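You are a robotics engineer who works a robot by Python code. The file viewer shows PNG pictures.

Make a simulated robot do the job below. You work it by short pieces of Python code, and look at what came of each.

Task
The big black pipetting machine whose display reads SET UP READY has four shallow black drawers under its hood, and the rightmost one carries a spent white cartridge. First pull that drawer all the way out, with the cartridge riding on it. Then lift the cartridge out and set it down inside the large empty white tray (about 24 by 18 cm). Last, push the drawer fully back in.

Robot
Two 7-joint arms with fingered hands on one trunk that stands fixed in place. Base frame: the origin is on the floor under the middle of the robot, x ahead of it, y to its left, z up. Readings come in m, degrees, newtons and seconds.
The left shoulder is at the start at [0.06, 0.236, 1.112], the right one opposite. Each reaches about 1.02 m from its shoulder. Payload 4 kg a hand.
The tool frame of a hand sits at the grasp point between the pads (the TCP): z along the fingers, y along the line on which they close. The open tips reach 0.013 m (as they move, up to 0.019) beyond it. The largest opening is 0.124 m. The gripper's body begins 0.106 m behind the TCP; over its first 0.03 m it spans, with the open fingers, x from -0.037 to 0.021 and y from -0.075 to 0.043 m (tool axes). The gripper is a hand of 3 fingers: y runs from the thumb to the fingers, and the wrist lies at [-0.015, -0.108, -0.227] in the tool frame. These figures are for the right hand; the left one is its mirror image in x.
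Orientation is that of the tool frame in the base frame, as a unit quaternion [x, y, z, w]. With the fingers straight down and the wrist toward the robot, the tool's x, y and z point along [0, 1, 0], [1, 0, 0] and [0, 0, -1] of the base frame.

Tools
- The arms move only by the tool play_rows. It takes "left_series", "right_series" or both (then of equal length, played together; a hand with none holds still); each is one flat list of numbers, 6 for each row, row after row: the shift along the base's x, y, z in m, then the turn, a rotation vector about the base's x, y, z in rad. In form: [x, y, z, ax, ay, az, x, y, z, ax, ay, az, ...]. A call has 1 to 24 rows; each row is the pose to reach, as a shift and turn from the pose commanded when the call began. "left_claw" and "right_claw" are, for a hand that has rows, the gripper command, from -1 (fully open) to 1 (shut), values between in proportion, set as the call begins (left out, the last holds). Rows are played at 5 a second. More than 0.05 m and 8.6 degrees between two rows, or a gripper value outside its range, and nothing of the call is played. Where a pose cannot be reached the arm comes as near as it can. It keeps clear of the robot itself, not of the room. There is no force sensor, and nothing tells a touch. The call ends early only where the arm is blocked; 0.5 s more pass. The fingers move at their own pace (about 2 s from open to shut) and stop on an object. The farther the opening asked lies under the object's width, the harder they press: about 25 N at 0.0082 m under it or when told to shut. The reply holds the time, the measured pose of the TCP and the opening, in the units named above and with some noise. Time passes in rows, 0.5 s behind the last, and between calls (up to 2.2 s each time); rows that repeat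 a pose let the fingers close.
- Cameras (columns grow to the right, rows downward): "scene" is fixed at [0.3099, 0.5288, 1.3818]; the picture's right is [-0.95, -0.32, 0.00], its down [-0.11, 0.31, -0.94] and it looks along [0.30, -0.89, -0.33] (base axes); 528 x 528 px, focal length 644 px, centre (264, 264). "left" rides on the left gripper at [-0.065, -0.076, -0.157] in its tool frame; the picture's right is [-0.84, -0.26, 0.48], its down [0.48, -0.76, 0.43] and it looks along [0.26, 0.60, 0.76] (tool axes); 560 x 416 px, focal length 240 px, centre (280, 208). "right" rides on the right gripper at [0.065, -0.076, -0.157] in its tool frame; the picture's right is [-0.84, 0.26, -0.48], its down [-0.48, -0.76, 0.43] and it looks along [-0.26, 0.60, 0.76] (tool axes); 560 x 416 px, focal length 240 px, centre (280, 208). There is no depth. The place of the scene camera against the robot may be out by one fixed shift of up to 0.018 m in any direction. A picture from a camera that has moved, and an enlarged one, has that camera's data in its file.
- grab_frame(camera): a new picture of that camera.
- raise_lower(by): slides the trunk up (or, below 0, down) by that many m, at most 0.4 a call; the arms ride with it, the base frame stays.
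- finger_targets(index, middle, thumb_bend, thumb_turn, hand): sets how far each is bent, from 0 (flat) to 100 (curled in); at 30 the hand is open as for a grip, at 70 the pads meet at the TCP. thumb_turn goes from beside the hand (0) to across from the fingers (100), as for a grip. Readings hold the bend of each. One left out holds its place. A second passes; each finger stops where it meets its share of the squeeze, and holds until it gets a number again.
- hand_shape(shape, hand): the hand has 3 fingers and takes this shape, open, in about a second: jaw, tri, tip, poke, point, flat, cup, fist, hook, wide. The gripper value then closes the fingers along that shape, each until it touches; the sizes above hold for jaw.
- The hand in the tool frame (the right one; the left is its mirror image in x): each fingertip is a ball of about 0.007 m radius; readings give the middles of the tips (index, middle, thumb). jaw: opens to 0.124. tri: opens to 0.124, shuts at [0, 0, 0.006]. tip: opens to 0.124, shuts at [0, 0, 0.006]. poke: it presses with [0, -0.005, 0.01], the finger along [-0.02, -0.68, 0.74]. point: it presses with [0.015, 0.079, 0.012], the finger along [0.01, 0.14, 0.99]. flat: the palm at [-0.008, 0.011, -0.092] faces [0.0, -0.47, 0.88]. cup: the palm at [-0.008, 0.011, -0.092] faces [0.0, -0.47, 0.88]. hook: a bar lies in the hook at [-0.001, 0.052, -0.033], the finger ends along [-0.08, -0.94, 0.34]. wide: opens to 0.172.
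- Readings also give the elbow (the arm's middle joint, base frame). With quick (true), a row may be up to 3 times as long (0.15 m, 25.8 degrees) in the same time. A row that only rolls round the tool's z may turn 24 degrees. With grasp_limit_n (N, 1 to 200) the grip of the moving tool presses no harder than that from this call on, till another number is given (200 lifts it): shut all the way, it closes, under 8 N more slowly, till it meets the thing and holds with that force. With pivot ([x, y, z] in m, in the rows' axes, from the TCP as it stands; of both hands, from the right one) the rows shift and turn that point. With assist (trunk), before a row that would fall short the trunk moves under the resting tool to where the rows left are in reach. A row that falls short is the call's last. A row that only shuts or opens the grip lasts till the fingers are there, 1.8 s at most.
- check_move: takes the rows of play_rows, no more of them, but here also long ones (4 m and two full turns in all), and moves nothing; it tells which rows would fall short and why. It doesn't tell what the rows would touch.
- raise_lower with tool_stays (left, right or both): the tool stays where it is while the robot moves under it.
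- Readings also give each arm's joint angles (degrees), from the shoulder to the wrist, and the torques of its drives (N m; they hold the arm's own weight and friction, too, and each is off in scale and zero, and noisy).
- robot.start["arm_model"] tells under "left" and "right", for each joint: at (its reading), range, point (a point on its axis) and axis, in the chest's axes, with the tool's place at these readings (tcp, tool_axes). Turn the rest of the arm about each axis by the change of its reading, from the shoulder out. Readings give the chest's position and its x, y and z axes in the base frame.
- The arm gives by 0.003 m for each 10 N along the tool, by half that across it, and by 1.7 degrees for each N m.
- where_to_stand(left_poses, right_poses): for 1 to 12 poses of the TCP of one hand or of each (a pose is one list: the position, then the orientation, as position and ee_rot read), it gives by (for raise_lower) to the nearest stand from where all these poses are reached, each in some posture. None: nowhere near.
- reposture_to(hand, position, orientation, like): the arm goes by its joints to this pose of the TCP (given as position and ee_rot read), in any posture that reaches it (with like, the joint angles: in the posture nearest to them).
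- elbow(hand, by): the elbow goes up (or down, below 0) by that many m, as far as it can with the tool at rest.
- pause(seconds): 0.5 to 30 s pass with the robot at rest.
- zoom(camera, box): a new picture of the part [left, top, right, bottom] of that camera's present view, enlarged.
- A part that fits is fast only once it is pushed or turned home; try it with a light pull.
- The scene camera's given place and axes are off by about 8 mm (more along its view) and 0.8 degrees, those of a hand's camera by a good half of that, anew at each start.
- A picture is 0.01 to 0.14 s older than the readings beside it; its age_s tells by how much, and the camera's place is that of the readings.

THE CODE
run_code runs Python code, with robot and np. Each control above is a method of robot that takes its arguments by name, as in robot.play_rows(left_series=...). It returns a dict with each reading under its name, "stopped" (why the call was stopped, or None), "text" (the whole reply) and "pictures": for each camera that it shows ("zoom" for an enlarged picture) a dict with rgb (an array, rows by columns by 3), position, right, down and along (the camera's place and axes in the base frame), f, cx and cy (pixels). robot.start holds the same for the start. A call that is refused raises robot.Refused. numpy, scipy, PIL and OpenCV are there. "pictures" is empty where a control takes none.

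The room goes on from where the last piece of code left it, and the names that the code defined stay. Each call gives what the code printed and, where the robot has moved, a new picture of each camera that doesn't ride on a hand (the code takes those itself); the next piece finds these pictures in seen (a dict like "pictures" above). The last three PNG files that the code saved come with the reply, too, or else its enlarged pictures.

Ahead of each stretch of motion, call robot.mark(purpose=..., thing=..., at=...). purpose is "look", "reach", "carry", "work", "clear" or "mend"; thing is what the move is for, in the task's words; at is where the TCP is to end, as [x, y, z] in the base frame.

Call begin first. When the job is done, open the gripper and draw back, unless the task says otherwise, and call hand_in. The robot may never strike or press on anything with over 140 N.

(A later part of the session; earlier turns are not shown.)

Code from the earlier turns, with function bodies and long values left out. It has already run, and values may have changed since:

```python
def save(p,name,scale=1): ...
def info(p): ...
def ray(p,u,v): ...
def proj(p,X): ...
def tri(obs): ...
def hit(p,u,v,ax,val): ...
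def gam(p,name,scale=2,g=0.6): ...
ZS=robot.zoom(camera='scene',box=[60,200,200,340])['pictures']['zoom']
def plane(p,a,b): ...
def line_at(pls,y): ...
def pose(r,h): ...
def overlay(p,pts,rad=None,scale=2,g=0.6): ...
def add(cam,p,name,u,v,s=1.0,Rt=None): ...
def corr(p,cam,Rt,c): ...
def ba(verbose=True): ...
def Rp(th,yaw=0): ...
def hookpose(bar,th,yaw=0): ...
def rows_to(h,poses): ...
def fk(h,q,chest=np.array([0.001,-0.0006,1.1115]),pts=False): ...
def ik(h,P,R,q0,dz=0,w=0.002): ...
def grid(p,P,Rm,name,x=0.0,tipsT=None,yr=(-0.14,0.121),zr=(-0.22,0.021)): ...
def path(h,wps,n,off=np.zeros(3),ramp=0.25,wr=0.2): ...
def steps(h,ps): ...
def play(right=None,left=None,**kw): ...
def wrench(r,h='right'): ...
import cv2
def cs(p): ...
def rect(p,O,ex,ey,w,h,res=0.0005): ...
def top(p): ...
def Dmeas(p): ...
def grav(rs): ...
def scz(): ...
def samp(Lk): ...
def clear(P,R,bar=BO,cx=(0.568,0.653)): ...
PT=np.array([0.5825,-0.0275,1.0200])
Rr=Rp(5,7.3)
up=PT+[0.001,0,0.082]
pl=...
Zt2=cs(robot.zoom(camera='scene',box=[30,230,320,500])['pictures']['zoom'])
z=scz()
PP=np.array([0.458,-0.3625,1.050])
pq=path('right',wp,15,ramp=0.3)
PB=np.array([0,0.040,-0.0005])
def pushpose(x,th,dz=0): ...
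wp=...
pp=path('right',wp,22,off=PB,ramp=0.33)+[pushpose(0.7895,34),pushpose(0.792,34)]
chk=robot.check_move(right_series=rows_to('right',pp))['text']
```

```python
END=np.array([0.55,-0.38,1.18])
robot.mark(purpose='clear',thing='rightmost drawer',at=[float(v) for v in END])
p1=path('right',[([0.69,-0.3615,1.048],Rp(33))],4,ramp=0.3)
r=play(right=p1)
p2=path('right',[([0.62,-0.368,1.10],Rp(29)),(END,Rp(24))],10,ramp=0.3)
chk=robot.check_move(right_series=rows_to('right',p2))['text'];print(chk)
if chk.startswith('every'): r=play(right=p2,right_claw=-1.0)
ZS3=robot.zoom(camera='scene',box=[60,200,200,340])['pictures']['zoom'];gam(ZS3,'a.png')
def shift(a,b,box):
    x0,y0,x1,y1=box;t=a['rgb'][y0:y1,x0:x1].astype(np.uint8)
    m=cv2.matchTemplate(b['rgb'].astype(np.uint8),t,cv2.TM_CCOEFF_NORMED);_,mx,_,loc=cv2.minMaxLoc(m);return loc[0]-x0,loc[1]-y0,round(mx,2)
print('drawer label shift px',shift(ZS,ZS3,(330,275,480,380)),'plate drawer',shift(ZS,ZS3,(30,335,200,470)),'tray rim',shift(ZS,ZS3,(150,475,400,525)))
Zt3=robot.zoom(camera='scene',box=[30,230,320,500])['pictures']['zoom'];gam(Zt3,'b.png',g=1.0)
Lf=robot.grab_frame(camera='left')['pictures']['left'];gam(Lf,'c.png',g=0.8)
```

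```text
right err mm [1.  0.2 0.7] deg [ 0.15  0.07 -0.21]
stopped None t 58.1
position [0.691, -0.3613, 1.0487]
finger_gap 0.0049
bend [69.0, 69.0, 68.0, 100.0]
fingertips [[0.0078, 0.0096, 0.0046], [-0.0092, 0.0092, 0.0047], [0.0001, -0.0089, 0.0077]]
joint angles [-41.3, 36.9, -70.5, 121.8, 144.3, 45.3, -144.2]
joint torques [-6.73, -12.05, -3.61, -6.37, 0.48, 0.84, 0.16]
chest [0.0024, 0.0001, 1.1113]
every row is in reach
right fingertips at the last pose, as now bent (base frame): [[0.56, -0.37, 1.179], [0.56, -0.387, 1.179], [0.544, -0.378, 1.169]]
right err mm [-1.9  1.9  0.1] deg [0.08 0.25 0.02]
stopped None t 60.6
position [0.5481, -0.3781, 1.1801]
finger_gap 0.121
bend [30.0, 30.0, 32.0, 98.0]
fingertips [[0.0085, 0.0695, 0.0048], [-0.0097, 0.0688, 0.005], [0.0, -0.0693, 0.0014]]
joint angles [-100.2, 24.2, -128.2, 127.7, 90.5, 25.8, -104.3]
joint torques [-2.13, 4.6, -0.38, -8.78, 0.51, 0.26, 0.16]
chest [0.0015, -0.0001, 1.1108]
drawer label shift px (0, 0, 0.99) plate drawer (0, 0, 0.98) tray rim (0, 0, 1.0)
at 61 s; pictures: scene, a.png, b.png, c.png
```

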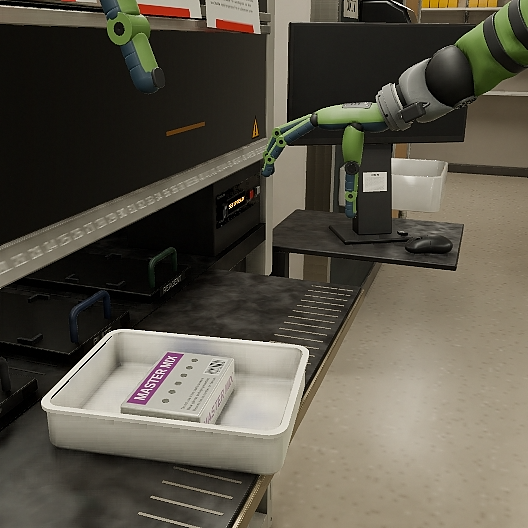

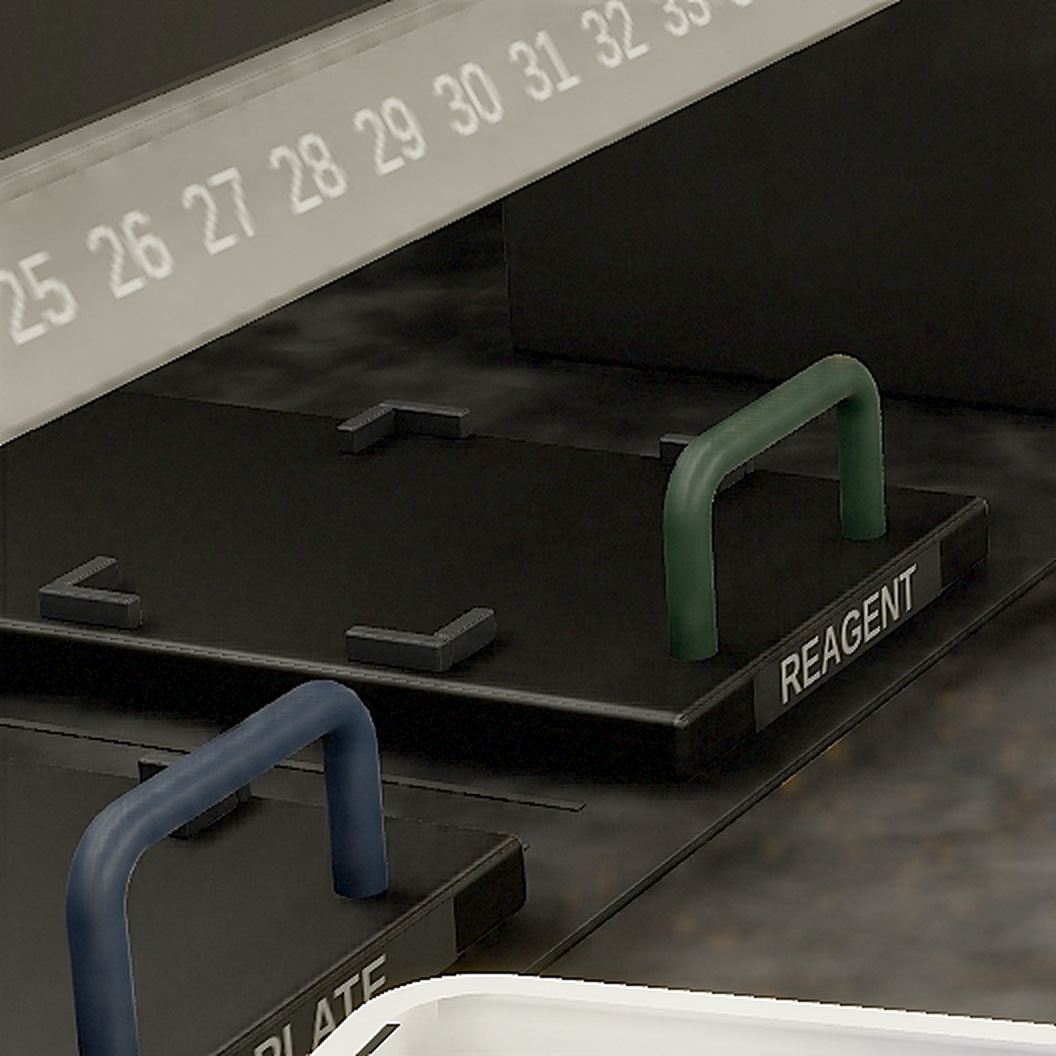

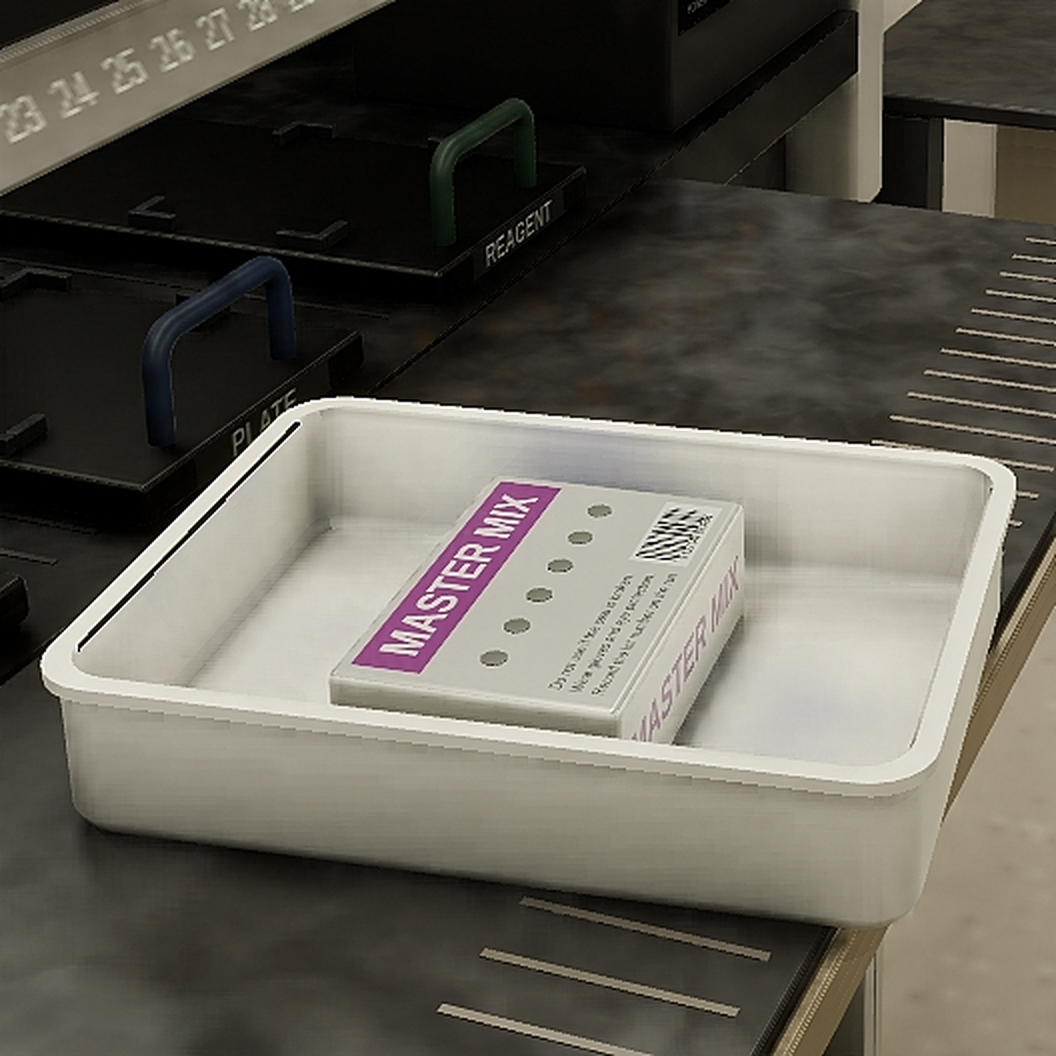

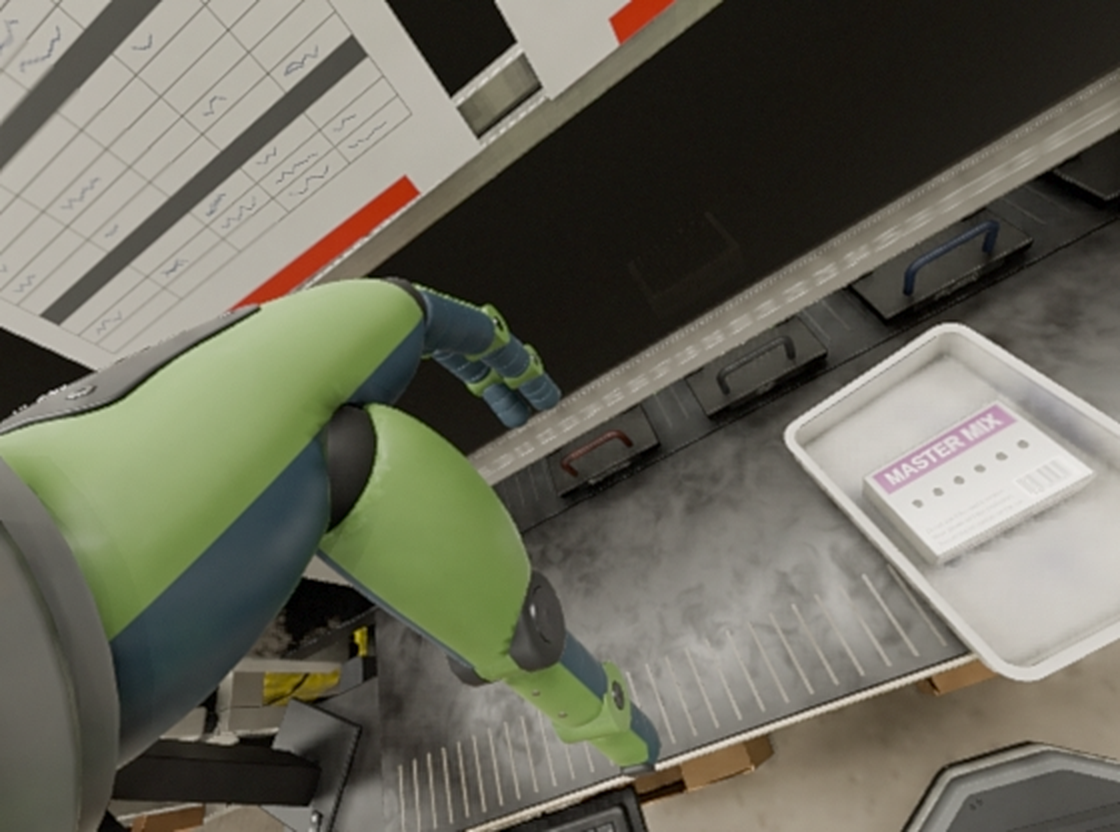

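Request:
hand_in()

```text
Handed in.
```

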